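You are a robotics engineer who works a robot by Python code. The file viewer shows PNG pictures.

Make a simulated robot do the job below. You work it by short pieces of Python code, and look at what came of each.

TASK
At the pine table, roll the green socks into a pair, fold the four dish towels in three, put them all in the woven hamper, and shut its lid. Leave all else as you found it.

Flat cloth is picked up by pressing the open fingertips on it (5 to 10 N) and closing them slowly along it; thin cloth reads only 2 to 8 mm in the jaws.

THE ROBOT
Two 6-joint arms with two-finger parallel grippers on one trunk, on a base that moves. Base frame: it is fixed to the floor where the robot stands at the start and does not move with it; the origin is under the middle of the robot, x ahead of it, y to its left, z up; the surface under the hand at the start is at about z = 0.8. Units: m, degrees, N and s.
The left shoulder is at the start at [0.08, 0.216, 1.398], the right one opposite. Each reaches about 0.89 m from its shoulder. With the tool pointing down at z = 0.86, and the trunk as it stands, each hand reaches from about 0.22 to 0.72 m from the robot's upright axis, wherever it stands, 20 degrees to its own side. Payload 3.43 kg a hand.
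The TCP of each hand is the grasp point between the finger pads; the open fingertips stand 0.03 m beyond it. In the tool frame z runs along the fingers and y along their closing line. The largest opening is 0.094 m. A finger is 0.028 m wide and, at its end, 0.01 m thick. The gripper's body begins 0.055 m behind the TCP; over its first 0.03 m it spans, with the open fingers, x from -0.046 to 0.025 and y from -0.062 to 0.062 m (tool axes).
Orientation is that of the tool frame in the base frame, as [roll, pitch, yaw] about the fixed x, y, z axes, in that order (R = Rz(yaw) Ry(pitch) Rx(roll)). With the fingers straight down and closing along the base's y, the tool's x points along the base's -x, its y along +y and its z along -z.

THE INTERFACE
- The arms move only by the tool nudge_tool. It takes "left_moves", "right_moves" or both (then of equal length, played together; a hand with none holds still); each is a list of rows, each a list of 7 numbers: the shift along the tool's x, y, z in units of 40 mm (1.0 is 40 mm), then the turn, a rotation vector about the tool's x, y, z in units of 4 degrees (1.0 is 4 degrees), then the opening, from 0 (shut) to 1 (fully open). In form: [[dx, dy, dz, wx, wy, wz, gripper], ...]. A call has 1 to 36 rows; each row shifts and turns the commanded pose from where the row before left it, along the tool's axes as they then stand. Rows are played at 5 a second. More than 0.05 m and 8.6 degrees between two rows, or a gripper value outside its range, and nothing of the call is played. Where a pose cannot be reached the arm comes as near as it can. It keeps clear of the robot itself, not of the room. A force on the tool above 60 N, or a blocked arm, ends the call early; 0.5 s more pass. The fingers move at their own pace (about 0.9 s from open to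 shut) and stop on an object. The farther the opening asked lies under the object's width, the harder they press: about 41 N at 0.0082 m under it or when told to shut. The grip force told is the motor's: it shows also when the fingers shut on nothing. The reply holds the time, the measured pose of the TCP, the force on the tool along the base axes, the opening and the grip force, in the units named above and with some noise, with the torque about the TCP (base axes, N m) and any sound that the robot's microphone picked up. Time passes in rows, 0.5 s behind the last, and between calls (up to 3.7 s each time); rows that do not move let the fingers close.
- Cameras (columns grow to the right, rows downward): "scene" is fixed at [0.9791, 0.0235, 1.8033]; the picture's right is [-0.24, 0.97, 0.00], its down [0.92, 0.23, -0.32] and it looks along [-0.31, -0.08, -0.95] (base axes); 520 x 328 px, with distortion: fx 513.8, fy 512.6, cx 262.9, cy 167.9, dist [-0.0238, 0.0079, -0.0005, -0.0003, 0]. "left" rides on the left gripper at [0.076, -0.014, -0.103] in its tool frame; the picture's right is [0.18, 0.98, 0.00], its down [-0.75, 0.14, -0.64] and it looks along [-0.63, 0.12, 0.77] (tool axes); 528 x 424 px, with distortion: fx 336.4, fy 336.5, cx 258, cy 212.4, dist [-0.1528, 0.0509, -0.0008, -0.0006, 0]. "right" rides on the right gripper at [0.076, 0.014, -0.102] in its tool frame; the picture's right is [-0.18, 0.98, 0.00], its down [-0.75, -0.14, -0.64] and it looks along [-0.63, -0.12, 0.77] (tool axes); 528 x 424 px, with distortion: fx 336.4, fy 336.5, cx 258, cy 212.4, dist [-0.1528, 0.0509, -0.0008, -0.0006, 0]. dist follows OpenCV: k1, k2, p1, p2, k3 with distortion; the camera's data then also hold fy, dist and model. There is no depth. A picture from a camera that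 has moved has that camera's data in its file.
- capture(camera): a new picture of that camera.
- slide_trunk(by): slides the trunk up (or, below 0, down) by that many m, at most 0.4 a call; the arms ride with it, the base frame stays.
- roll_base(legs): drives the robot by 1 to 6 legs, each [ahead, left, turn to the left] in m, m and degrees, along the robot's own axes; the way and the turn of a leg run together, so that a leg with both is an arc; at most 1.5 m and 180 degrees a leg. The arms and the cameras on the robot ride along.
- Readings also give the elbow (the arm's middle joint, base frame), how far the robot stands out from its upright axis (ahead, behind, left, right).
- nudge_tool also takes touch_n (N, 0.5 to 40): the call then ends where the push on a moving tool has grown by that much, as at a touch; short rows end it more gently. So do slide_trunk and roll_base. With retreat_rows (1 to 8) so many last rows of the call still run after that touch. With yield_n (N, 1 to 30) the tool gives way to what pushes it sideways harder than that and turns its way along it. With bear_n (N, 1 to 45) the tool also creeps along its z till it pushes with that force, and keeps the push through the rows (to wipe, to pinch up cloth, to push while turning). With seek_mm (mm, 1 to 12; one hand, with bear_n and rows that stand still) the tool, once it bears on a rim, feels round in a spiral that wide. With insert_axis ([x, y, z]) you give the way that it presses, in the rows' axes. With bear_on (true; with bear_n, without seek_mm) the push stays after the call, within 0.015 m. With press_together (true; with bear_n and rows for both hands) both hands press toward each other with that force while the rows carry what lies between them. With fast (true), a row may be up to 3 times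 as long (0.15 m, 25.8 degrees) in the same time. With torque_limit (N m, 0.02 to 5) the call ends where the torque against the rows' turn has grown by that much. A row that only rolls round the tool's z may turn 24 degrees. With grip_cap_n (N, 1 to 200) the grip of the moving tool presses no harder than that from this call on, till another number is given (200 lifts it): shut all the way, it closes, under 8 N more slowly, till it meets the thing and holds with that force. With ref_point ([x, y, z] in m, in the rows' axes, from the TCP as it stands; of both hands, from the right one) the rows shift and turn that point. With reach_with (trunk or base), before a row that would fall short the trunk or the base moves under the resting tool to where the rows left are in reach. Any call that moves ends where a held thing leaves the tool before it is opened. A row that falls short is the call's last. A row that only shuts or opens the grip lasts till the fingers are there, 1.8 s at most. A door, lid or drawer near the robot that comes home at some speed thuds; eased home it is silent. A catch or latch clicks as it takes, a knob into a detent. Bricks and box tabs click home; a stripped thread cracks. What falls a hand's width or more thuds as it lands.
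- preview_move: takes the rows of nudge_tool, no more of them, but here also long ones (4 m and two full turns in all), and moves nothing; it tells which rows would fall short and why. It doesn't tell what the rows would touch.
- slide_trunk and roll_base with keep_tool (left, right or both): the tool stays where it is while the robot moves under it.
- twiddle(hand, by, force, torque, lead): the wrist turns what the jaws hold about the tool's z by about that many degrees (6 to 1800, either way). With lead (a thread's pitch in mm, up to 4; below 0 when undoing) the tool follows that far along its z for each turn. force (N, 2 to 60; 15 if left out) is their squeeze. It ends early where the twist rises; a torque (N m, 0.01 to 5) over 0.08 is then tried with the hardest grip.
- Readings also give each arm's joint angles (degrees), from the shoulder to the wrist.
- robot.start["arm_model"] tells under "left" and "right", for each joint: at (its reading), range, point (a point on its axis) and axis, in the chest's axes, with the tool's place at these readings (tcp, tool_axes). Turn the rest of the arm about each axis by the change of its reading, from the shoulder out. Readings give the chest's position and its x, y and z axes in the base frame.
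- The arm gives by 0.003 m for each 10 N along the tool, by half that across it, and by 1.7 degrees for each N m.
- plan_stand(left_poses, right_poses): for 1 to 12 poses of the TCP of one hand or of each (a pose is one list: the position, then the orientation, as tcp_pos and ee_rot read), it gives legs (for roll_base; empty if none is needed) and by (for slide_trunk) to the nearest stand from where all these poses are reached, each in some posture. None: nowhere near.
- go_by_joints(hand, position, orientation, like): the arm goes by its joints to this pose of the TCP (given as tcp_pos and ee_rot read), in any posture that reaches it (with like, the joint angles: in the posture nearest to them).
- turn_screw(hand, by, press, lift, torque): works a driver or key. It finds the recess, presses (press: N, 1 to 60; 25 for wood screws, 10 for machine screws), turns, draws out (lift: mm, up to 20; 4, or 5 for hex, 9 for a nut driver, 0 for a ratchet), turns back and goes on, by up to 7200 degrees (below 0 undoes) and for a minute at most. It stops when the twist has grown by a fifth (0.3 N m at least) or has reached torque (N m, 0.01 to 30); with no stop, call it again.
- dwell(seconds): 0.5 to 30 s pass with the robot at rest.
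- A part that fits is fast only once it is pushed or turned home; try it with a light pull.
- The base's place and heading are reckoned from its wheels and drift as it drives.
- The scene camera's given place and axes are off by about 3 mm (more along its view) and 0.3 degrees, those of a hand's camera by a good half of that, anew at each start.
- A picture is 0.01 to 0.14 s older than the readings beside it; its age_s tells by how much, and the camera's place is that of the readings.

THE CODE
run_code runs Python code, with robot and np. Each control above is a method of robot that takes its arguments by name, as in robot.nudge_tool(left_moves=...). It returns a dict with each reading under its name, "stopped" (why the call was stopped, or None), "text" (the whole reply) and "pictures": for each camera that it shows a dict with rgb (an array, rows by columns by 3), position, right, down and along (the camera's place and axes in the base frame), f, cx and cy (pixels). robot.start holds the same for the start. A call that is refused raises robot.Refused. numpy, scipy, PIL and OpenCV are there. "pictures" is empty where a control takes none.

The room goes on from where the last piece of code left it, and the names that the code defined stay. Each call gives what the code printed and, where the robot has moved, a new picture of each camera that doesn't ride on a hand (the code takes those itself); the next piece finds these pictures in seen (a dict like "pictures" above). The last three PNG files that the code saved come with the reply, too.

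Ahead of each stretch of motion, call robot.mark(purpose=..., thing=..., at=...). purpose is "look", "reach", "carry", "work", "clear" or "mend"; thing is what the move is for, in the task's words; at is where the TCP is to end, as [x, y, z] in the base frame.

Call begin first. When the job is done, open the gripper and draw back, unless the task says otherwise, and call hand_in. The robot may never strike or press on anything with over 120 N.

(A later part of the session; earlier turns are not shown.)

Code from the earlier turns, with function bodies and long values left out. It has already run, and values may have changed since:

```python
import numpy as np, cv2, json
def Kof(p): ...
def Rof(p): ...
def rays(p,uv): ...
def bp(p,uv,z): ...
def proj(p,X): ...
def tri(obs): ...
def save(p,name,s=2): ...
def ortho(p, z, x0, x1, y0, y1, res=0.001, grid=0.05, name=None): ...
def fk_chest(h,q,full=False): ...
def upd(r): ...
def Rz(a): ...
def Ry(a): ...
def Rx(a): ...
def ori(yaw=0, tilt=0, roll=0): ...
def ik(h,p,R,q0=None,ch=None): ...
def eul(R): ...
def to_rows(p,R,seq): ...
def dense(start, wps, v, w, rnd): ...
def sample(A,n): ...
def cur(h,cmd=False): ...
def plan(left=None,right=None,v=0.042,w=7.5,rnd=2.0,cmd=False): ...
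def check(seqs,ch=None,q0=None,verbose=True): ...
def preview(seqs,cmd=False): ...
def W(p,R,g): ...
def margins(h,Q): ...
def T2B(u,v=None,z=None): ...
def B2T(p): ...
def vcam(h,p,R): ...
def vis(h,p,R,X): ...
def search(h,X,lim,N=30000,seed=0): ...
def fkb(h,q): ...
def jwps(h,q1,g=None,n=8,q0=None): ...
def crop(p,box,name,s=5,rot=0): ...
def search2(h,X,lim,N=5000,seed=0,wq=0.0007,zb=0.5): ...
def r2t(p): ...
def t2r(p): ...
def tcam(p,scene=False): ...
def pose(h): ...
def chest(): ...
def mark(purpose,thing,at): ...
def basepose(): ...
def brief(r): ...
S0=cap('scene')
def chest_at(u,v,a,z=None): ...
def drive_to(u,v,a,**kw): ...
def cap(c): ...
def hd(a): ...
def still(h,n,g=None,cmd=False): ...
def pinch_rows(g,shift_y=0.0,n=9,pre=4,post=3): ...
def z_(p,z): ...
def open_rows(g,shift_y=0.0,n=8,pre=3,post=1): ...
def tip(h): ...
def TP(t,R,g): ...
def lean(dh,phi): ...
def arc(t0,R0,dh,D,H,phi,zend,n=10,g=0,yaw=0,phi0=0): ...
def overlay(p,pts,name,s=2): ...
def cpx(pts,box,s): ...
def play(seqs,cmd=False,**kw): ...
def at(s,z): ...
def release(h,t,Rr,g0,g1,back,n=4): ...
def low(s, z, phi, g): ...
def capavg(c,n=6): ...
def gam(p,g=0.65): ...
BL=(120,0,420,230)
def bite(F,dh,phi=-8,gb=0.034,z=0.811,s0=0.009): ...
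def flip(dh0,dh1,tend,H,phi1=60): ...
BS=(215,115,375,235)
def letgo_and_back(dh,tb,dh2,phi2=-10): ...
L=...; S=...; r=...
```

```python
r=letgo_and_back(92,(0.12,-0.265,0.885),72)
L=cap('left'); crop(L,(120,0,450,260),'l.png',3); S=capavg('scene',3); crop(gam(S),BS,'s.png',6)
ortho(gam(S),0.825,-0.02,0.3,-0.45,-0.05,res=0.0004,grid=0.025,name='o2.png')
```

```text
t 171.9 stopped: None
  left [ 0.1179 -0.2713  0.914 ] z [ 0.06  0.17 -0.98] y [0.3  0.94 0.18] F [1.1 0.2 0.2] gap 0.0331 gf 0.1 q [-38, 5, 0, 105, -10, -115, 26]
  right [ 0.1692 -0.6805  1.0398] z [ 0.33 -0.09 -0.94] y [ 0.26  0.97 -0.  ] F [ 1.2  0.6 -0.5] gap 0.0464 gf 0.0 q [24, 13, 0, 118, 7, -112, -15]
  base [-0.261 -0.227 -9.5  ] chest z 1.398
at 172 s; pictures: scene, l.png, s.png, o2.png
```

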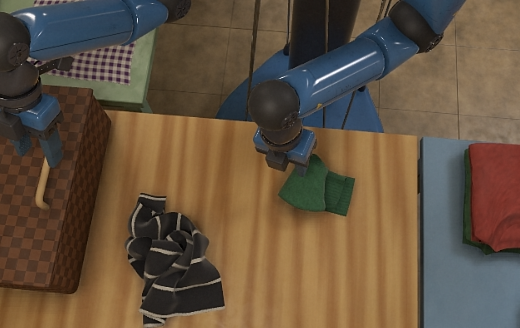

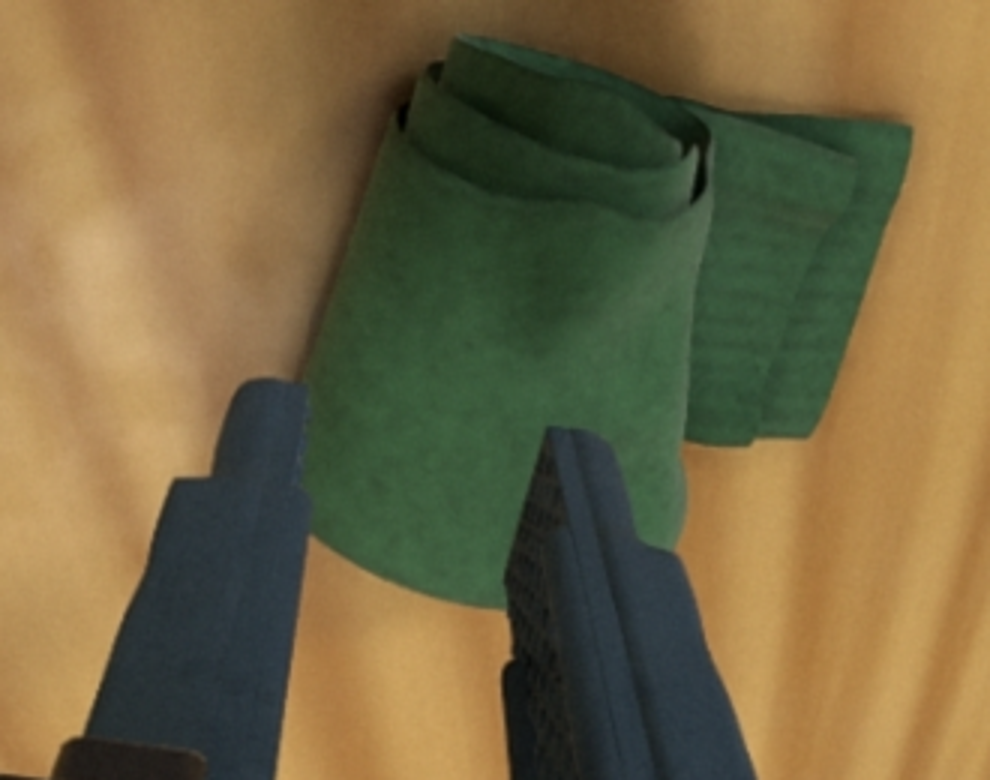

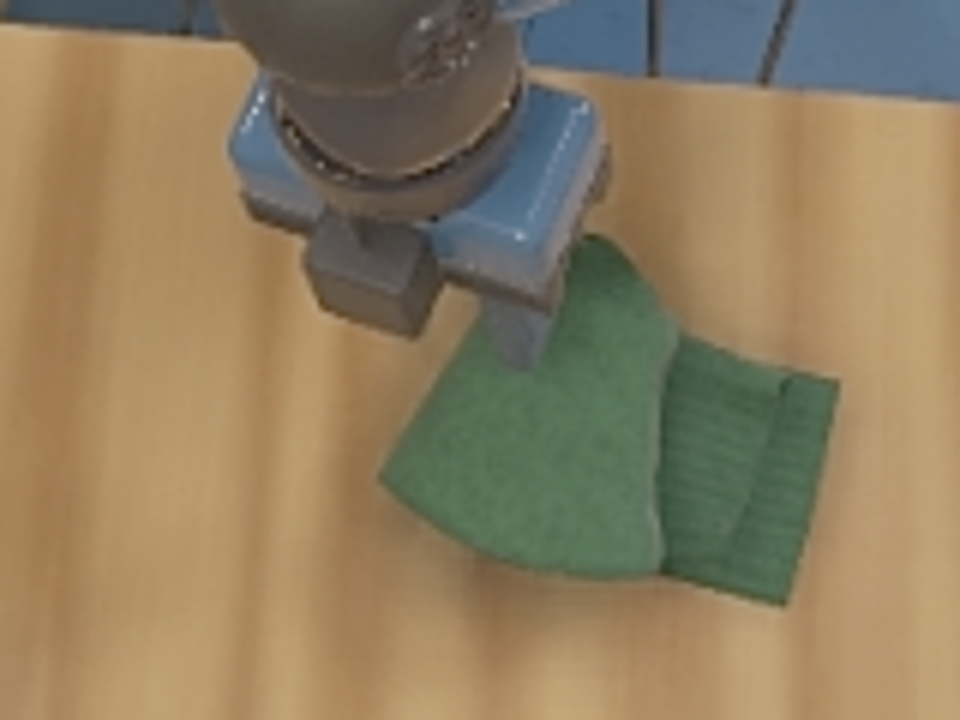

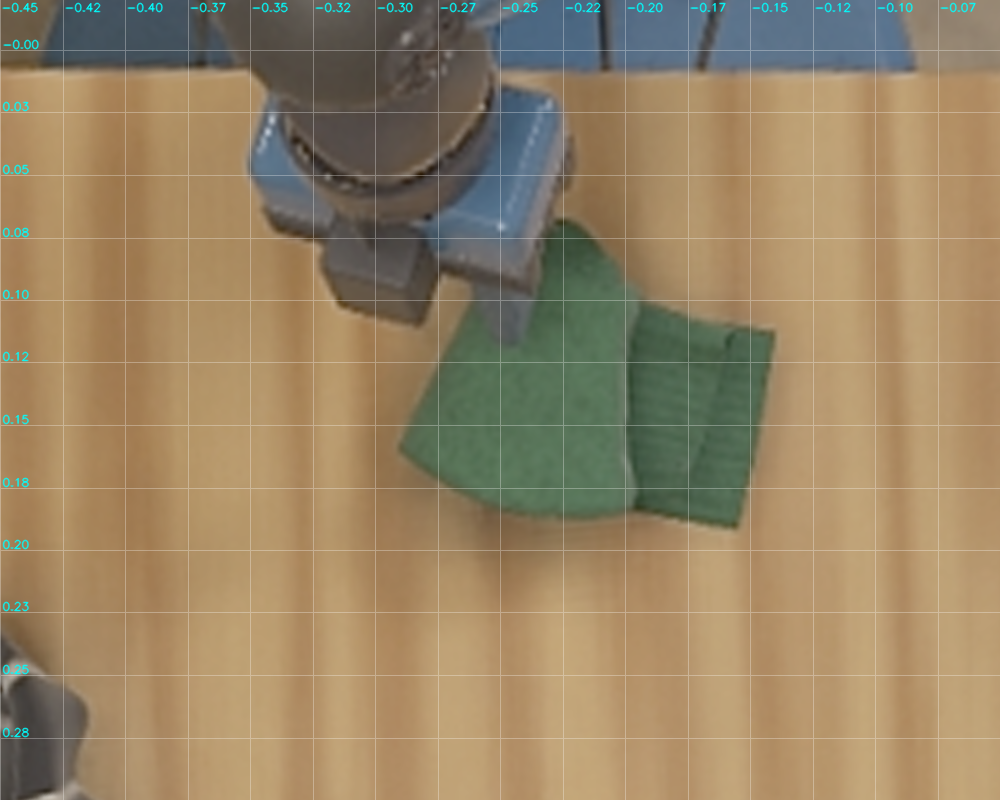

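```python
r=bite((0.124,-0.269),62,phi=-16,gb=0.038,z=0.813,s0=0.009)
L=cap('left'); crop(L,BL,'l0.png',3)
if r['left_finger_gap']>0.002:
    r=play({'left':[TP(tip('left')+[0,0,0.001],pose('left')[1],0)]*2},quiet=True)
    r=flip(62,85,(0.148,-0.160,0.832),0.872); print(tip('left'))
    L=cap('left'); crop(L,(120,0,450,260),'l.png',3); S=capavg('scene',3); crop(gam(S),(255,125,415,245),'s.png',6)
```

```text
t 175.7 stopped: None
  left [ 0.1263 -0.2663  0.8446] z [ 0.13  0.24 -0.96] y [0.45 0.85 0.28] F [ 1.6 -3.2  7.1] gap 0.009 gf 14.7 q [-40, 4, 0, 93, -15, -103, 19]
  right [ 0.1687 -0.6806  1.0399] z [ 0.33 -0.09 -0.94] y [ 0.26  0.97 -0.  ] F [ 1.   0.5 -0.4] gap 0.0464 gf 0.1 q [24, 13, 0, 118, 7, -112, -15]
  base [-0.261 -0.227 -9.5  ] chest z 1.398
t 181.1 stopped: None
  left [ 0.1501 -0.1324  0.8442] z [-0.08 -0.87 -0.49] y [ 0.04  0.49 -0.87] F [ 1.6 -1.7  0. ] gap 0.0078 gf 11.7 q [22, -3, 0, 84, 57, -101, -17]
  right [ 0.1692 -0.6802  1.0399] z [ 0.33 -0.09 -0.94] y [ 0.26  0.97 -0.  ] F [ 0.2  0.3 -1. ] gap 0.0464 gf 0.1 q [24, 13, 0, 118, 7, -112, -15]
  base [-0.261 -0.227 -9.5  ] chest z 1.398
[ 0.1477 -0.1584  0.8294]
at 184 s; pictures: scene, l0.png, l.png, s.png
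```

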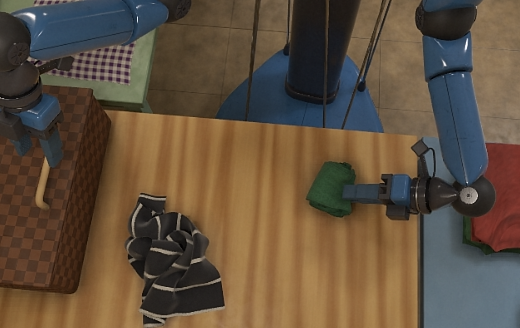

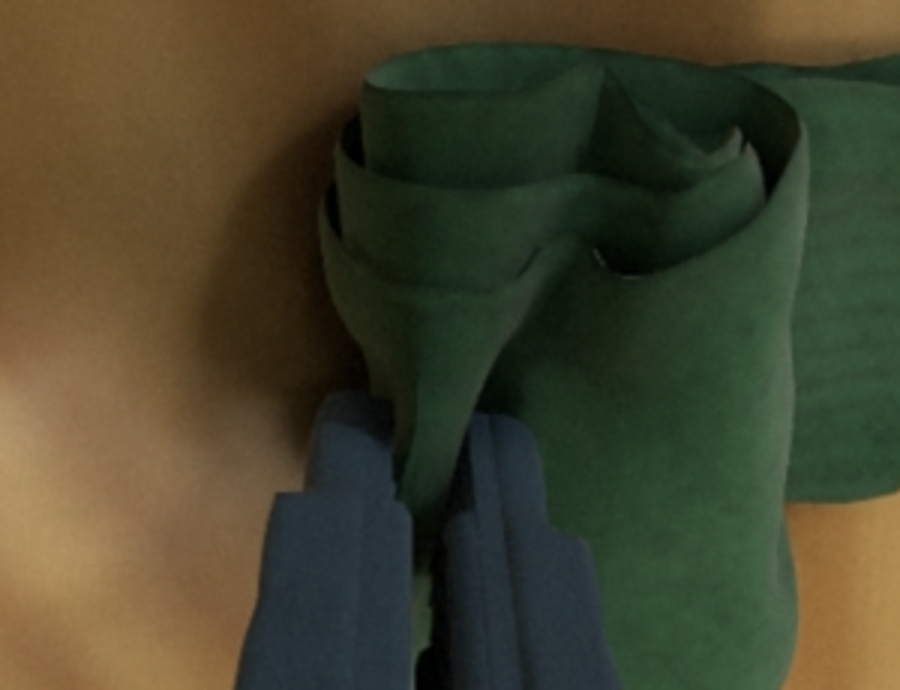

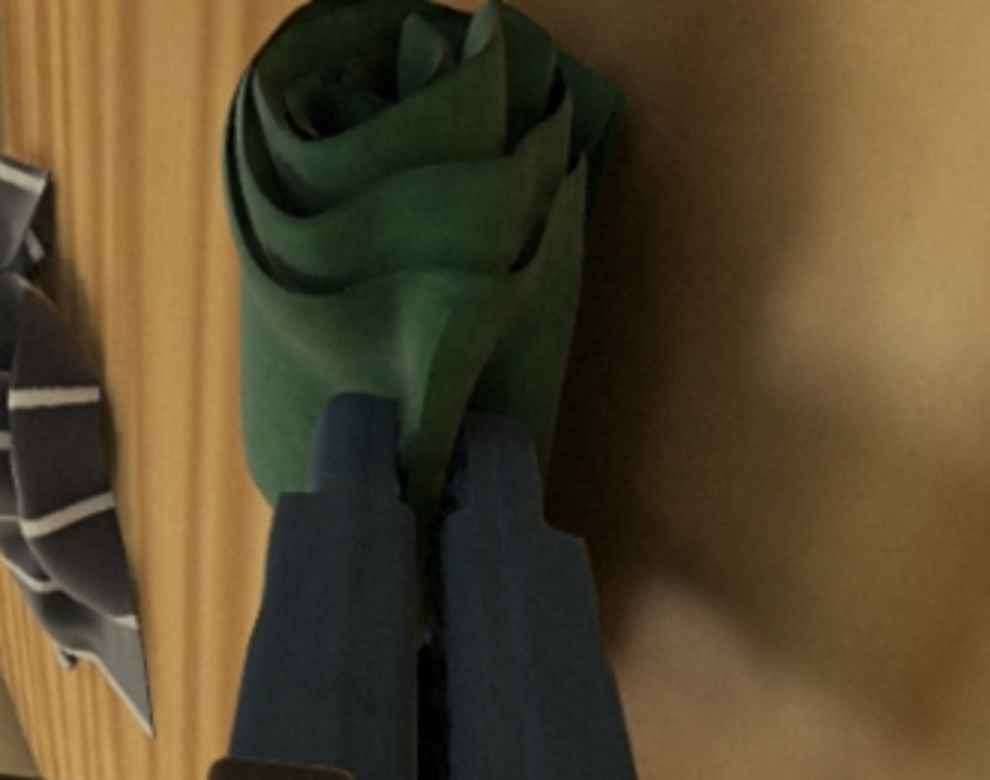

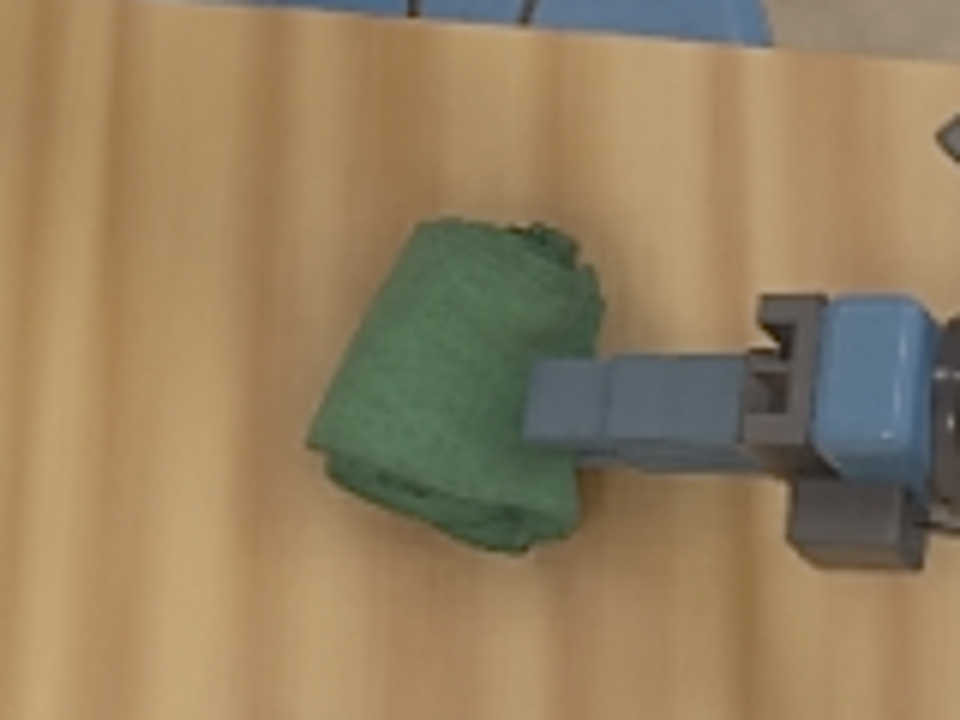

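```python
dh=85; d=hd(dh); t=tip('left'); Rr=lean(dh,57)@ori(dh-90)
t2=z_(t+0.018*d,0.825)
seq=[TP(t+(t2-t)*f,Rr,0) for f in (0.3,0.7,1)]+release('left',t2,Rr,0.007,0.034,0.024,3)
t3=seq[-1][0]+0.03*Rr[:,2]
sl=[TP(t3+[0,0.01,0.025],lean(dh,42)@ori(dh-90),0.6),TP((0.155,-0.14,0.905),lean(dh,10)@ori(dh-90,5),1)]
A=dense(seq[-1],sl,0.03,7.5,1.0); seq+=sample(A,int(np.ceil((len(A)-1)/20)))
r=play({'left':seq})
L=cap('left'); save(L,'l.png'); S=capavg('scene',3); crop(gam(S),(255,125,415,245),'s.png',6)
```

```text
t 191.9 stopped: None
  left [ 0.1529 -0.1352  0.9354] z [ 0.08 -0.17 -0.98] y [ 0.09  0.98 -0.17] F [ 1.5 -0.2 -1.5] gap 0.0937 gf 0.0 q [-5, -7, 0, 122, 9, -108, 13]
  right [ 0.1692 -0.6805  1.0398] z [ 0.33 -0.09 -0.94] y [ 0.26  0.97 -0.  ] F [ 0.2  0.1 -0.9] gap 0.0464 gf 0.1 q [24, 13, 0, 118, 7, -112, -15]
  base [-0.261 -0.227 -9.4  ] chest z 1.398
at 192 s; pictures: scene, l.png, s.png
```

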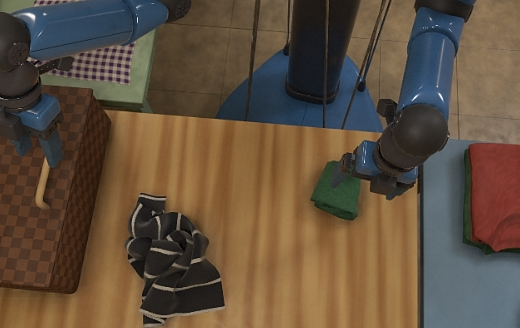

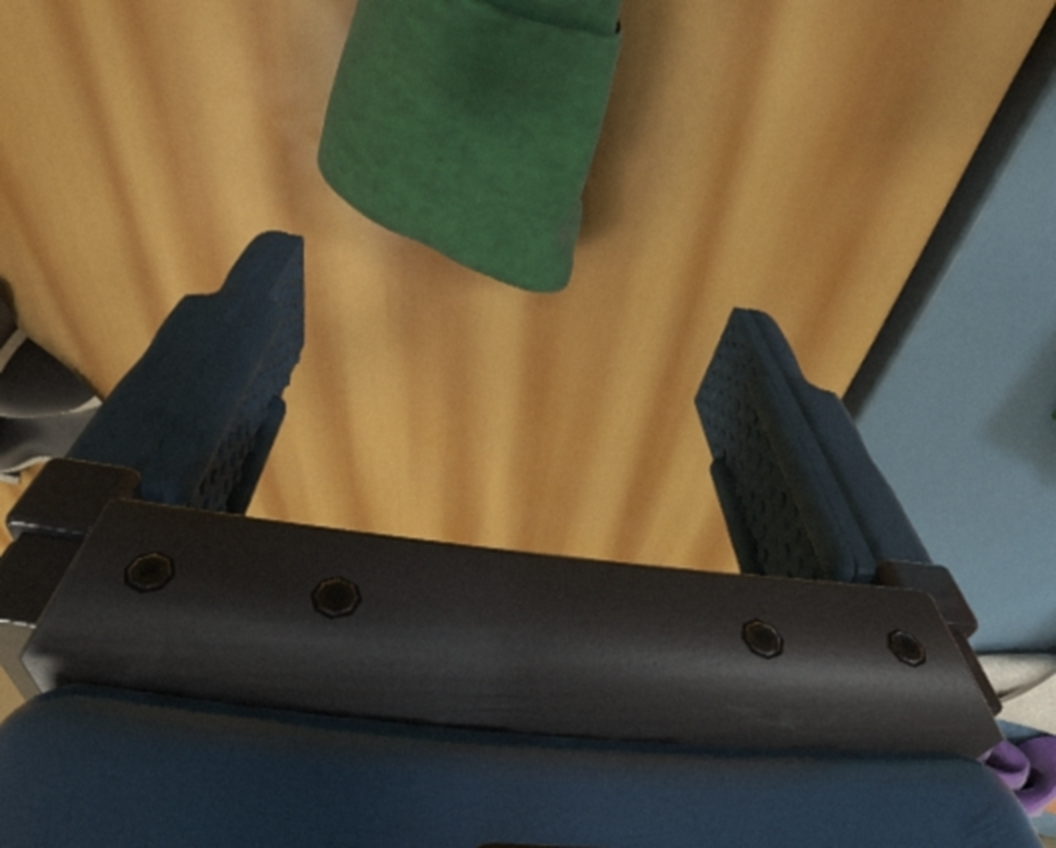

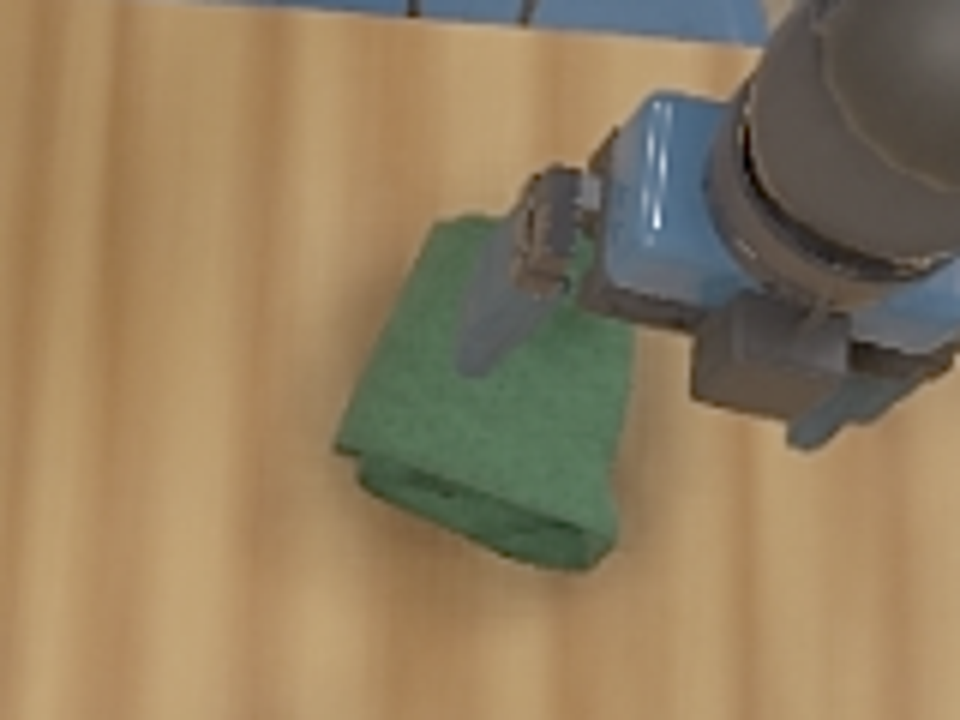

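```python
SOCK=S
R6=cap('right')
# lid height by matching its weave between two right-hand views
def score(z,p1,p2,box):
    a=ortho(p1,z,*box,res=0.001,grid=0).astype(float).mean(2); b=ortho(p2,z,*box,res=0.001,grid=0).astype(float).mean(2)
    m=(a>5)&(b>5); a=a-cv2.GaussianBlur(a,(0,0),12); b=b-cv2.GaussianBlur(b,(0,0),12)
    m=cv2.erode(m.astype(np.uint8),np.ones((25,25),np.uint8))>0
    return np.corrcoef(a[m],b[m])[0,1]
for z in np.arange(0.915,0.955,0.003): print(round(z,3),round(score(z,R6,R2t,(0.16,0.26,-0.80,-0.725)),2),round(score(z,R6,S0,(0.16,0.26,-0.80,-0.725)),2))
print('near bend',tri([(R6,(424/2,100/2)),(R2t,(135/2,35/2)),(S0,(101/2,300/2))]))
print('far bend',tri([(R6,(568/2,330/2)),(R2t,(240/2,174/2)),(S0,(79/2,405/2))]))
ortho(R6,0.935,0.05,0.45,-1.0,-0.55,res=0.0005,grid=0.025,name='o1.png')
ortho(R3t,0.935,-0.1,0.2,-1.0,-0.55,res=0.0005,grid=0.025,name='o2.png')
ortho(S0,0.935,-0.05,0.45,-1.0,-0.55,res=0.0006,grid=0.025,name='o3.png')
```

```text
0.915 0.17 -0.5
0.918 0.2 -0.66
0.921 0.23 -0.49
0.924 0.3 -0.25
0.927 0.45 -0.01
0.93 0.59 0.23
0.933 0.5 0.49
0.936 0.39 0.7
0.939 0.3 0.45
0.942 0.24 0.18
0.945 0.18 -0.04
0.948 0.09 -0.26
0.951 0.01 -0.36
0.954 -0.06 -0.31
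near bend (array([ 0.1538, -0.6926,  0.9619]), [0.0027098128656612877, 0.002616169674865664, 0.0017831261461506872])
far bend (array([ 0.2489, -0.6922,  0.9648]), [0.00028011559397075214, 0.0009112616064721722, 0.0011393553784852747])
at 192 s; pictures: o1.png, o2.png, o3.png
```

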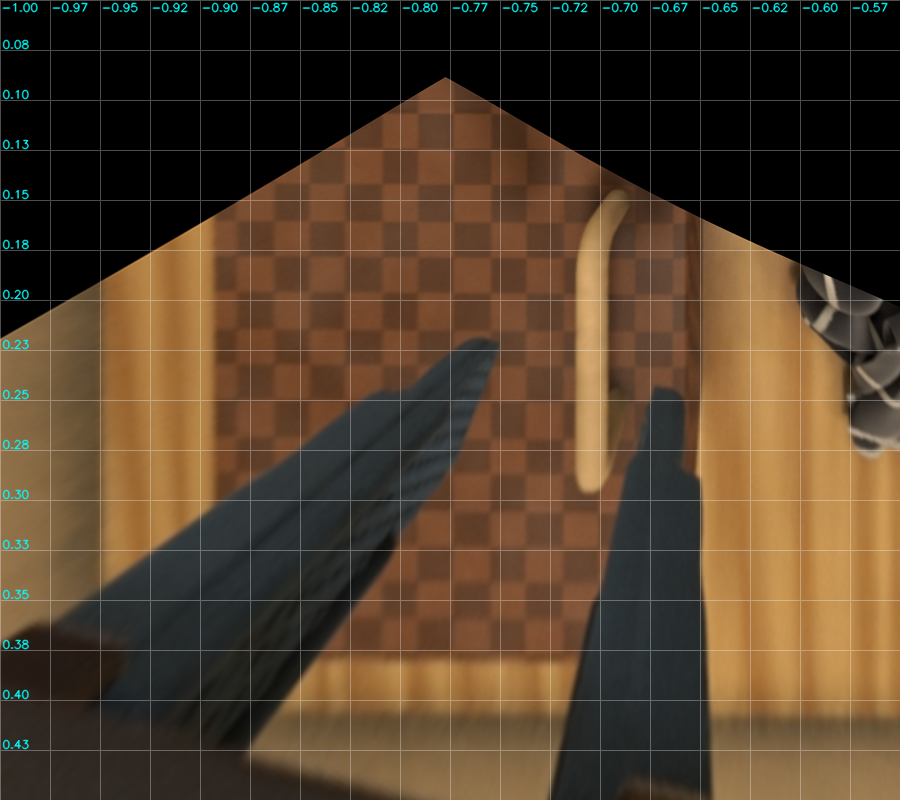

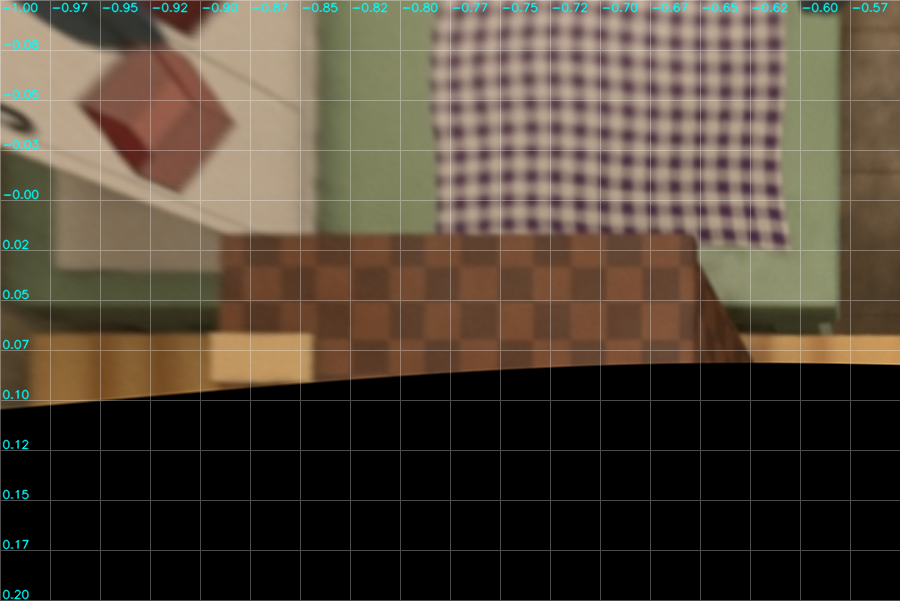

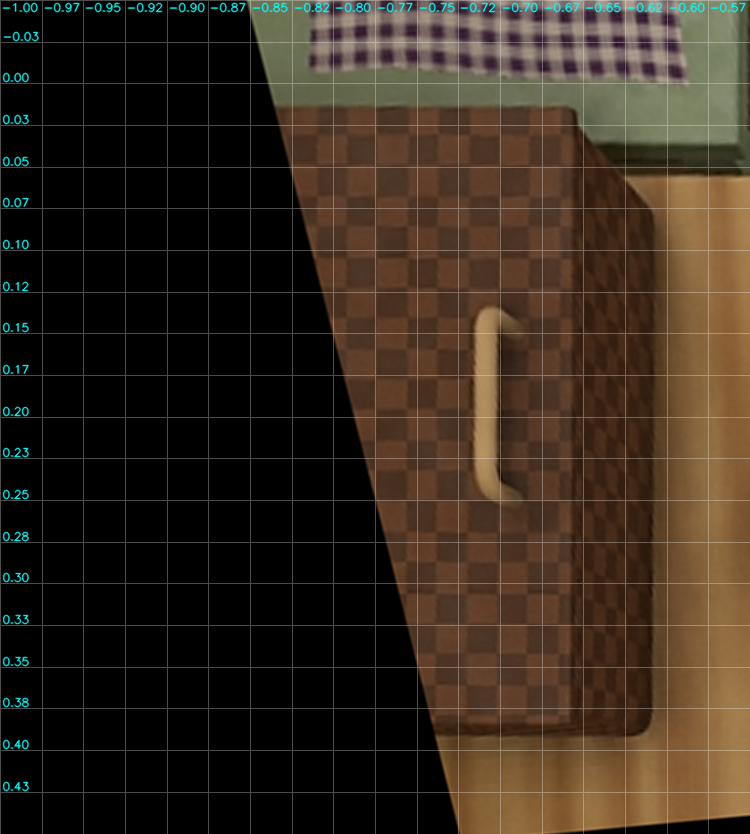

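```python
HV,HZ=-0.893,0.927; BAR=np.array([0.195,-0.692,0.965])
def lidpose(th,g,back=0.0,pitch=36):
    Rl=Rx(th); b=np.array([0,HV,HZ])+Rl@(BAR-np.array([0,HV,HZ]))
    roll=max(0,th-15)*0.33
    R=Rx(roll)@ori(0,pitch)
    return (b-(0.012+back)*R[:,2],R,g)
seq=[lidpose(t,0) for t in np.arange(0,106,5)]
o=check({'right':seq}); print(np.c_[np.arange(0,106,5),o['right'][0].round(),o['right'][1]][::2])
c,C=chest()
for q in o['right'][0][[0,10,18,20]]:
    pts=fk_chest('right',q,True)[2]@C.T+c; print(pts[3],pts[5])
```

```text
right 22 rows; worst err 0.0061 at 21 qmin [  31.    5.    0.   12.   22. -111.  -56.] qmax [ 56.  73.   0. 114.  45. -86. -29.] end [ 56.  73.   0.  12.  45. -92. -56.]
[[   0.   31.    5.    0.  110.   22.  -86.  -36.    0.]
 [  10.   32.    8.    0.  113.   23.  -92.  -34.    0.]
 [  20.   34.   12.    0.  113.   25.  -98.  -33.    0.]
 [  30.   37.   18.    0.  111.   29. -103.  -31.    0.]
 [  40.   40.   23.    0.  108.   33. -108.  -30.    0.]
 [  50.   43.   29.    0.  102.   37. -110.  -29.    0.]
 [  60.   46.   34.    0.   94.   40. -111.  -30.    0.]
 [  70.   49.   40.    0.   85.   43. -111.  -31.    0.]
 [  80.   51.   46.    0.   73.   44. -110.  -34.    0.]
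 [  90.   53.   53.    0.   58.   45. -107.  -39.    0.]
 [ 100.   55.   64.    0.   34.   45. -100.  -48.    0.]]
[-0.1653 -0.4971  1.0405] [ 0.0675 -0.6921  1.1406]
[-0.0931 -0.6173  1.0985] [ 0.0675 -0.8281  1.2774]
[-0.0753 -0.7292  1.2097] [ 0.0675 -1.0046  1.2874]
[-0.071  -0.7598  1.27  ] [ 0.0675 -1.0479  1.2733]
at 192 s; pictures: none, as the robot has not moved
```

```python
g=0.04/0.094
mark('reach','the handle of the hamper lid',lidpose(0,g)[0])
s=plan(right=[lidpose(0,g,0.045),lidpose(0,g)],v=0.022,rnd=1.5)
r=play(s)
R=cap('right'); save(R,'r.png')
overlay(R,[BAR,BAR+[0.05,0,0],BAR-[0.04,0,0]],'r.png')
```

```text
t 193.8 stopped: None
  left [ 0.1526 -0.1351  0.9353] z [ 0.07 -0.18 -0.98] y [ 0.09  0.98 -0.17] F [ 1.7  0.  -1.4] gap 0.0937 gf 0.0 q [-5, -7, 0, 122, 9, -108, 13]
  right [ 0.188  -0.6919  0.975 ] z [ 0.59 -0.   -0.81] y [0. 1. 0.] F [ 0.4 -0.8 -0.2] gap 0.0406 gf 0.1 q [31, 5, 0, 110, 22, -86, -36]
  base [-0.261 -0.227 -9.5  ] chest z 1.398
at 194 s; pictures: scene, r.png
```

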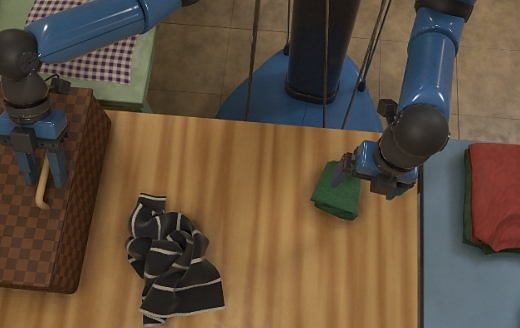

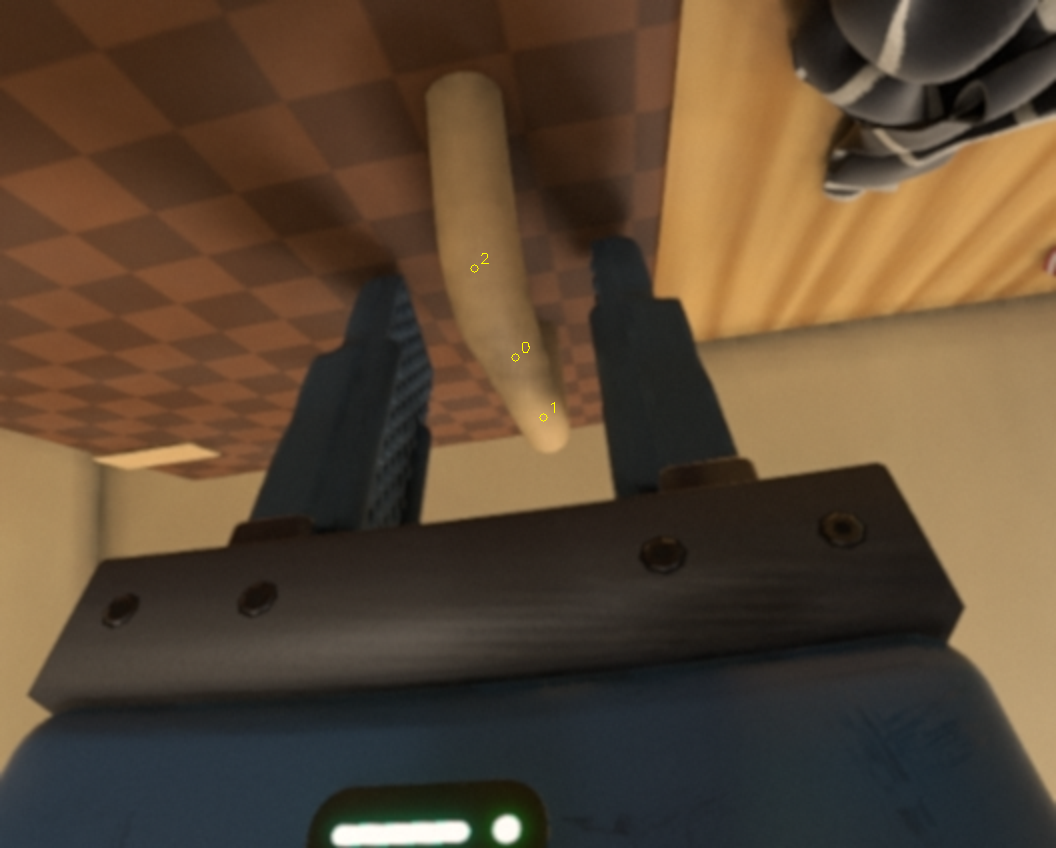

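```python
r=play({'right':[lidpose(0,0)]*5},grip_cap_n=15)
mark('work','open the hamper lid',lidpose(100,0)[0])
r=play({'right':[lidpose(t,0) for t in (1,3,6,10,15,20,25,30,34,37)]})
R=cap('right'); save(R,'r.png'); S=cap('scene'); save(S,'s.png')
```

```text
t 195.4 stopped: None
  left [ 0.1528 -0.1349  0.9352] z [ 0.07 -0.18 -0.98] y [ 0.09  0.98 -0.17] F [ 1.7 -0.1 -1.4] gap 0.0937 gf 0.1 q [-5, -7, 0, 122, 9, -108, 13]
  right [ 0.1883 -0.6915  0.9745] z [ 0.58  0.   -0.81] y [-0.01  1.    0.  ] F [ 1.6  1.4 -0.2] gap 0.0226 gf 0.6 q [31, 5, 0, 110, 22, -86, -36]
  base [-0.261 -0.227 -9.4  ] chest z 1.398
t 198.4 stopped: None
  left [ 0.1526 -0.1343  0.9352] z [ 0.07 -0.18 -0.98] y [ 0.09  0.98 -0.17] F [ 1.7 -0.1 -1.5] gap 0.0937 gf 0.0 q [-5, -7, 0, 122, 9, -108, 13]
  right [ 0.1871 -0.7542  1.09  ] z [ 0.59  0.1  -0.8 ] y [0.   0.99 0.12] F [1.3 6.3 1.7] gap 0.0162 gf 11.9 q [39, 21, 0, 110, 32, -107, -30]
  base [-0.261 -0.227 -9.4  ] chest z 1.3981
at 198 s; pictures: scene, r.png, s.png
```

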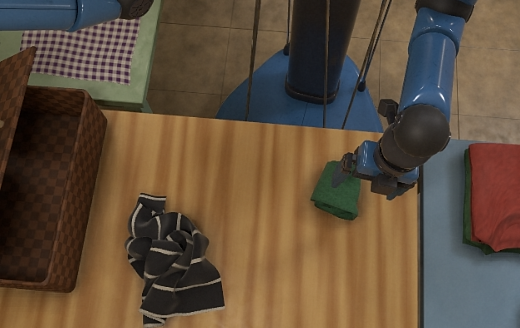

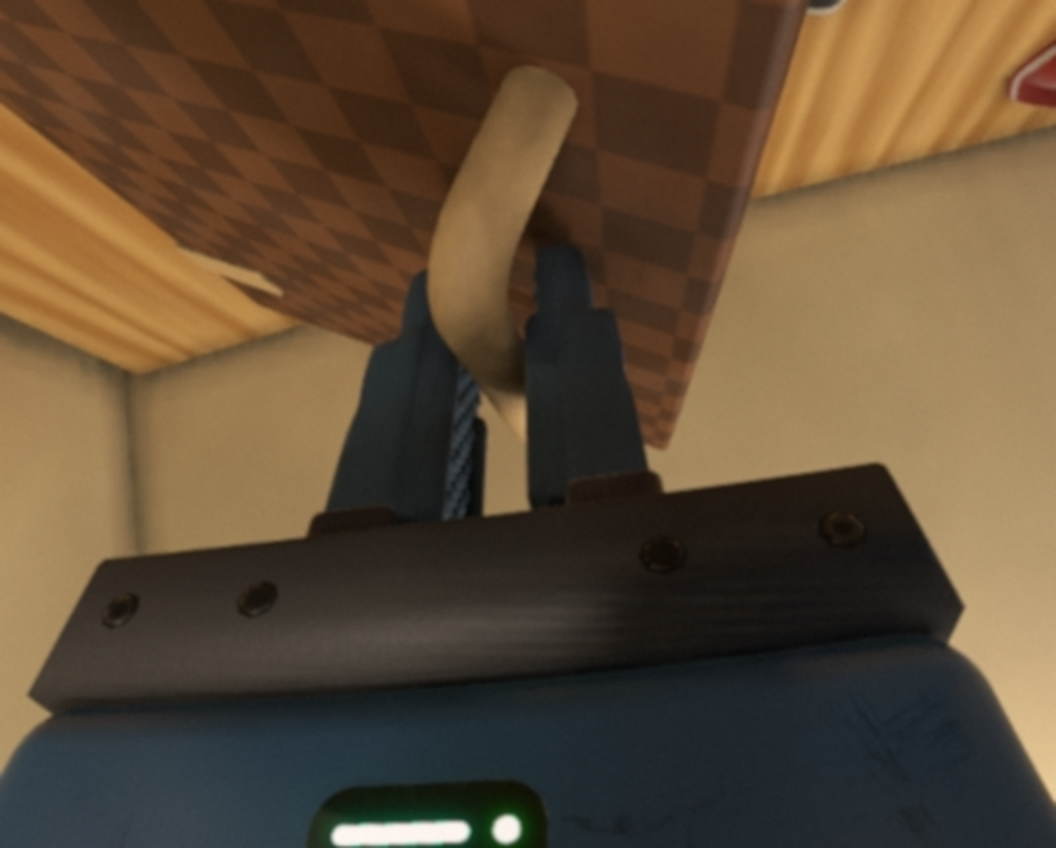

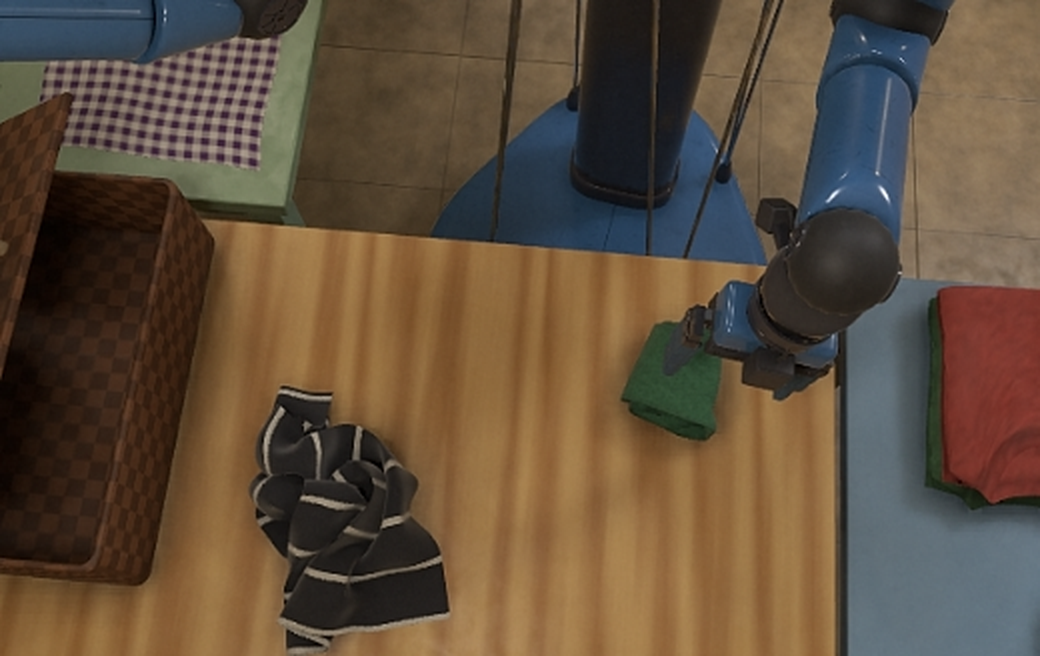

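```python
def onu(p,uv,u):
    d=rays(p,uv); o=np.array(p['position']); return o+d*((u-o[0])/d[:,0])[:,None]
print('far corner',onu(R,[(660/2,448/2)],0.382),'near corner',onu(S,[(68/2,93/2)],0.017))
print('post base',onu(R,[(538/2,90/2)],0.15),'bend',onu(R,[(472/2,285/2)],0.153))
print('strap',onu(R,[(180/2,250/2),(262/2,273/2)],0.31),onu(R,[(282/2,294/2)],0.335))
print('rim',bp(S,np.array([(172,180),(98,574)])/2,0.925),'foot',bp(S,np.array([(214,240),(147,580)])/2,0.802),bp(S0,np.array([(222,240),(153,580)])/2,0.802))
print(pose('right')[0]+0.012*pose('right')[1][:,2])
```

```text
far corner [[ 0.382  -0.709   1.0724]] near corner [[ 0.017  -0.7061  1.0783]]
post base [[ 0.15   -0.7368  1.0554]] bend [[ 0.153  -0.754   1.0833]]
strap [[ 0.31   -0.8996  0.9403]
 [ 0.31   -0.8599  0.9663]] [[ 0.335  -0.8628  0.9643]]
rim [[ 0.014  -0.6712  0.925 ]
 [ 0.3834 -0.6608  0.925 ]] foot [[ 0.0213 -0.6649  0.802 ]
 [ 0.3773 -0.6639  0.802 ]] [[ 0.0206 -0.6564  0.802 ]
 [ 0.3768 -0.6581  0.802 ]]
[ 0.1942 -0.753   1.0804]
at 198 s; pictures: none, as the robot has not moved
```

```python
HV,HZ=-0.900,0.937; RB=0.2052; A0=7.4
def lidpose(th,g,back=0.0,pitch=36):
    a=np.radians(th+A0); b=np.array([0.195,HV+RB*np.cos(a),HZ+RB*np.sin(a)])
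    R=Rx(max(0,th-15)*0.33)@ori(0,pitch)
    return (b-(0.012+back)*R[:,2],R,g)
print(lidpose(37,0)[0],pose('right')[0])
r=play({'right':[lidpose(t,0) for t in (39,43,48,54,60,66,72,78,83,87,90,92)]})
R=cap('right'); save(R,'r.png'); S=cap('scene'); save(S,'s.png')
```

```text
[ 0.1879 -0.7546  1.0902] [ 0.1871 -0.7542  1.09  ]
t 201.6 stopped: None
  left [ 0.153  -0.1352  0.9352] z [ 0.07 -0.18 -0.98] y [ 0.09  0.98 -0.17] F [ 1.3 -0.  -1.4] gap 0.0937 gf 0.1 q [-5, -7, 0, 122, 9, -108, 13]
  right [ 0.1874 -0.9402  1.1448] z [ 0.59  0.35 -0.73] y [-0.    0.9   0.43] F [ 3.4  1.3 -1.3] gap 0.0162 gf 12.3 q [54, 55, 0, 56, 46, -107, -39]
  base [-0.261 -0.227 -9.4  ] chest z 1.398
at 202 s; pictures: scene, r.png, s.png
```

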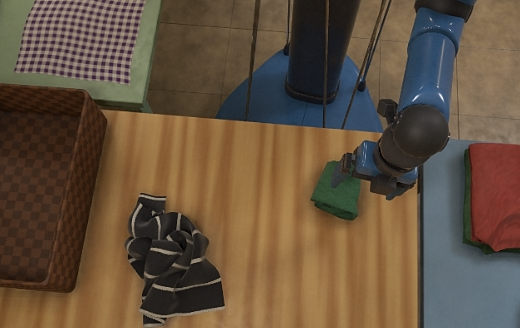

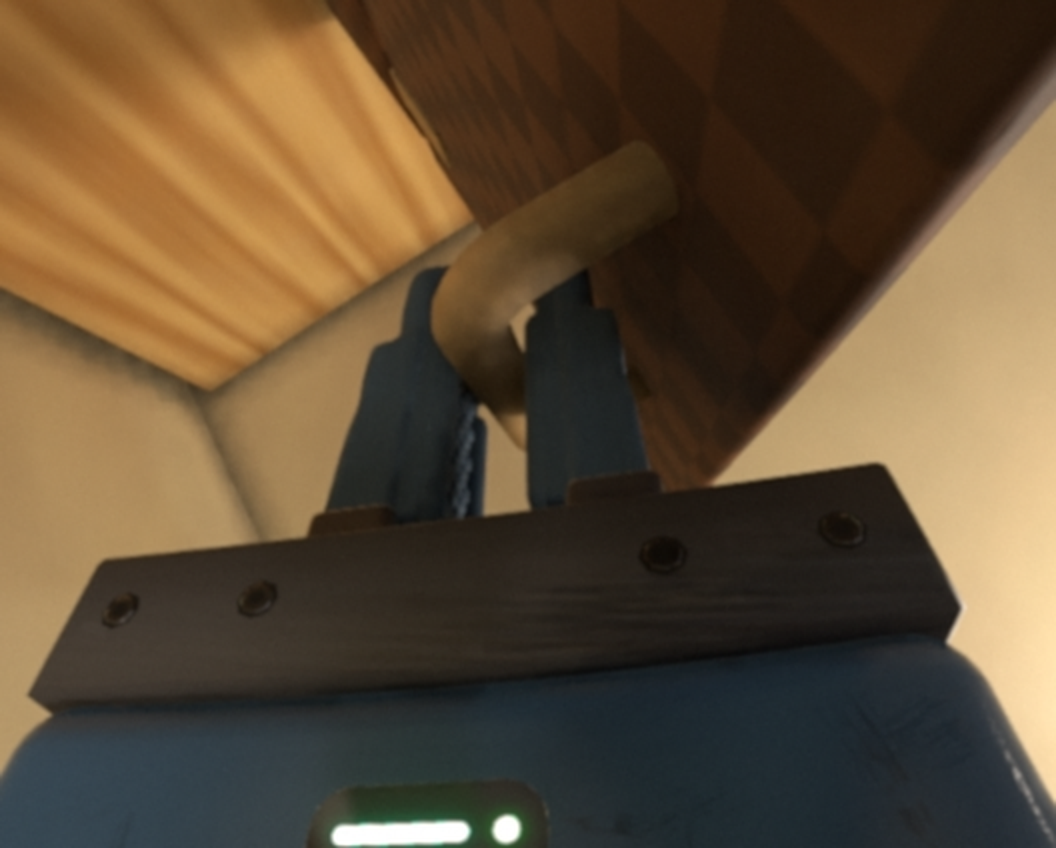

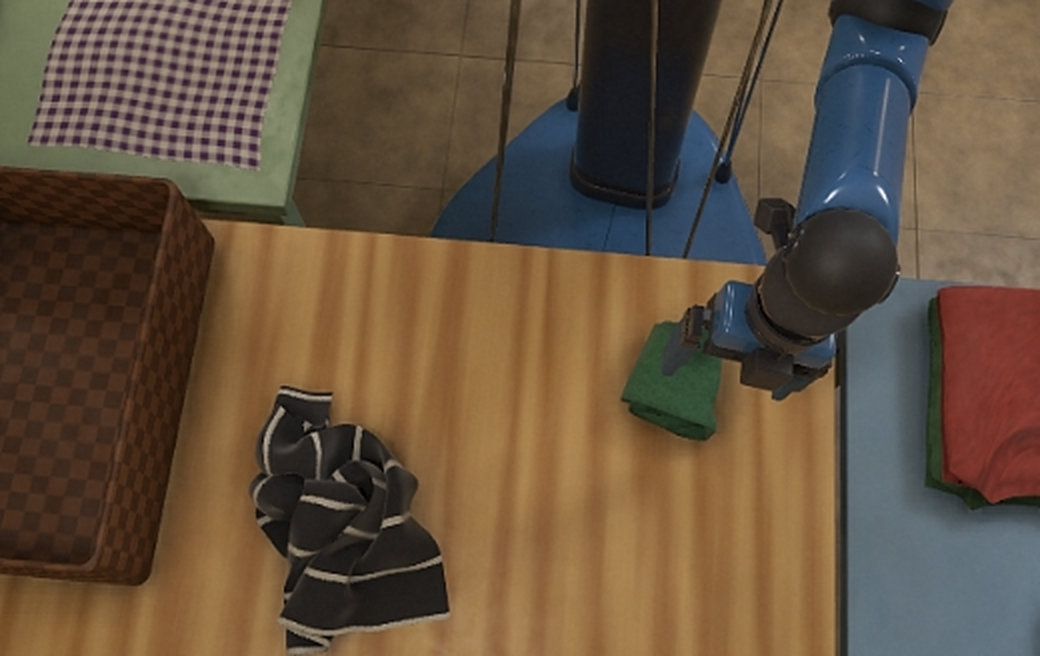

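```python
r=play({'right':[lidpose(t,0) for t in (93.5,95.5,97.5,99.5,101,102.5,103)]},touch_n=5)
R=cap('right'); save(R,'r.png'); S=cap('scene'); save(S,'s.png')
```

```text
t 202.6 stopped: stopped in row 2 (right hand): the force on the tool changed by as much as was asked; the commanded pose now lies on the row's line, as far along as the tool got
  left [ 0.1532 -0.1349  0.9351] z [ 0.07 -0.18 -0.98] y [ 0.09  0.98 -0.17] F [ 0.8 -0.5 -1.1] gap 0.0937 gf 0.1 q [-5, -7, 0, 122, 9, -108, 13]
  right [ 0.1875 -0.9412  1.1451] z [ 0.59  0.35 -0.73] y [-0.    0.9   0.43] F [ 1.1 -1.2 -1.1] gap 0.0162 gf 11.7 q [54, 55, 0, 55, 46, -107, -39]
  base [-0.261 -0.227 -9.4  ] chest z 1.3981
  | stopped in row 2 (right hand): the force on the tool changed by as much as was asked; the commanded pose now lies on the row's line, as far along as the tool got
at 203 s; pictures: scene, r.png, s.png
```

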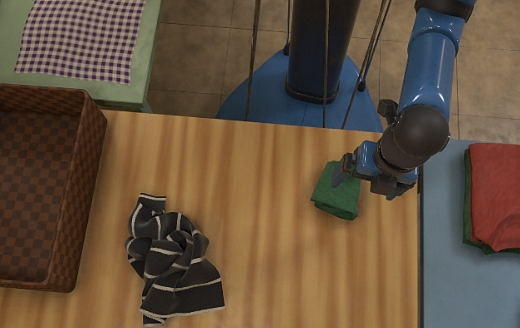

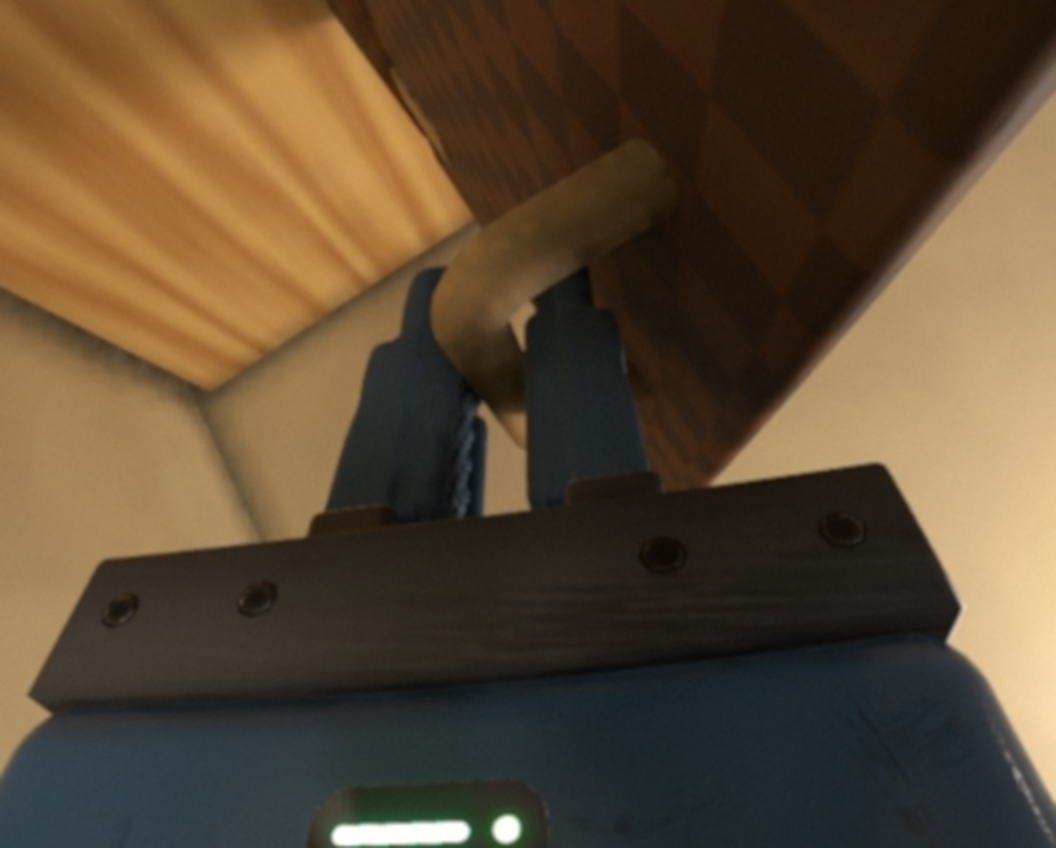

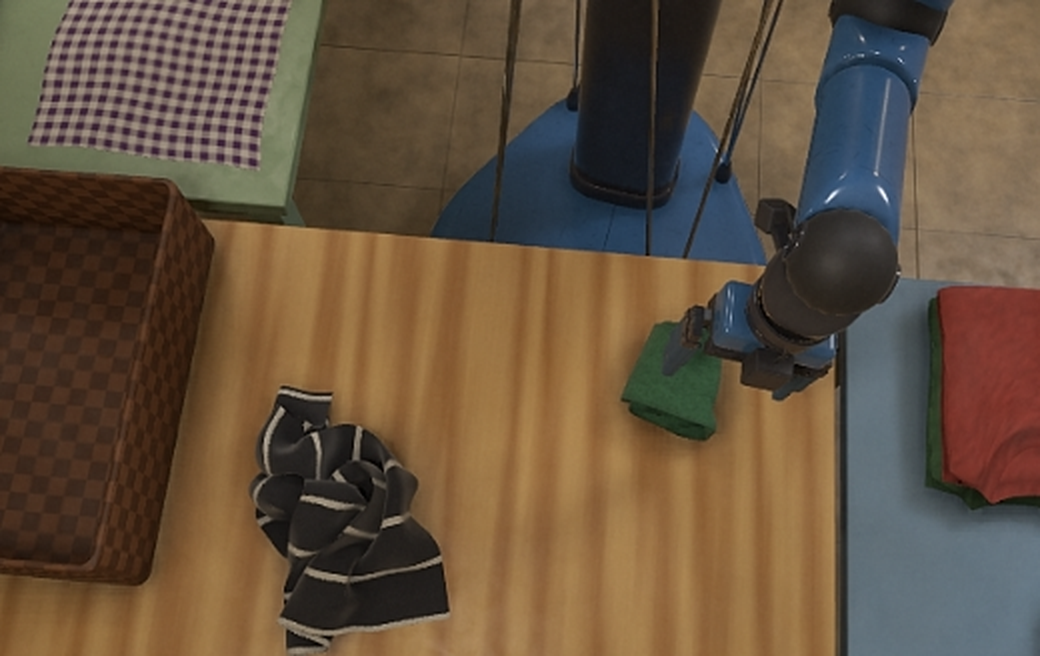

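```python
r=play({'right':[lidpose(t,0) for t in (93.5,95.5,97,98,98,98)]})
R=cap('right'); save(R,'r.png'); S=cap('scene'); save(S,'s.png')
```

```text
t 203.8 stopped: None
  left [ 0.153  -0.1356  0.9352] z [ 0.07 -0.18 -0.98] y [ 0.09  0.98 -0.17] F [ 0.8 -0.5 -1. ] gap 0.0937 gf 0.0 q [-5, -7, 0, 122, 9, -108, 13]
  right [ 0.1876 -0.9589  1.1412] z [ 0.59  0.37 -0.72] y [-0.    0.89  0.46] F [-0.9  1.6 -6.6] gap 0.0162 gf 11.9 q [55, 60, 0, 45, 46, -104, -43]
  base [-0.261 -0.227 -9.5  ] chest z 1.398
at 204 s; pictures: scene, r.png, s.png
```

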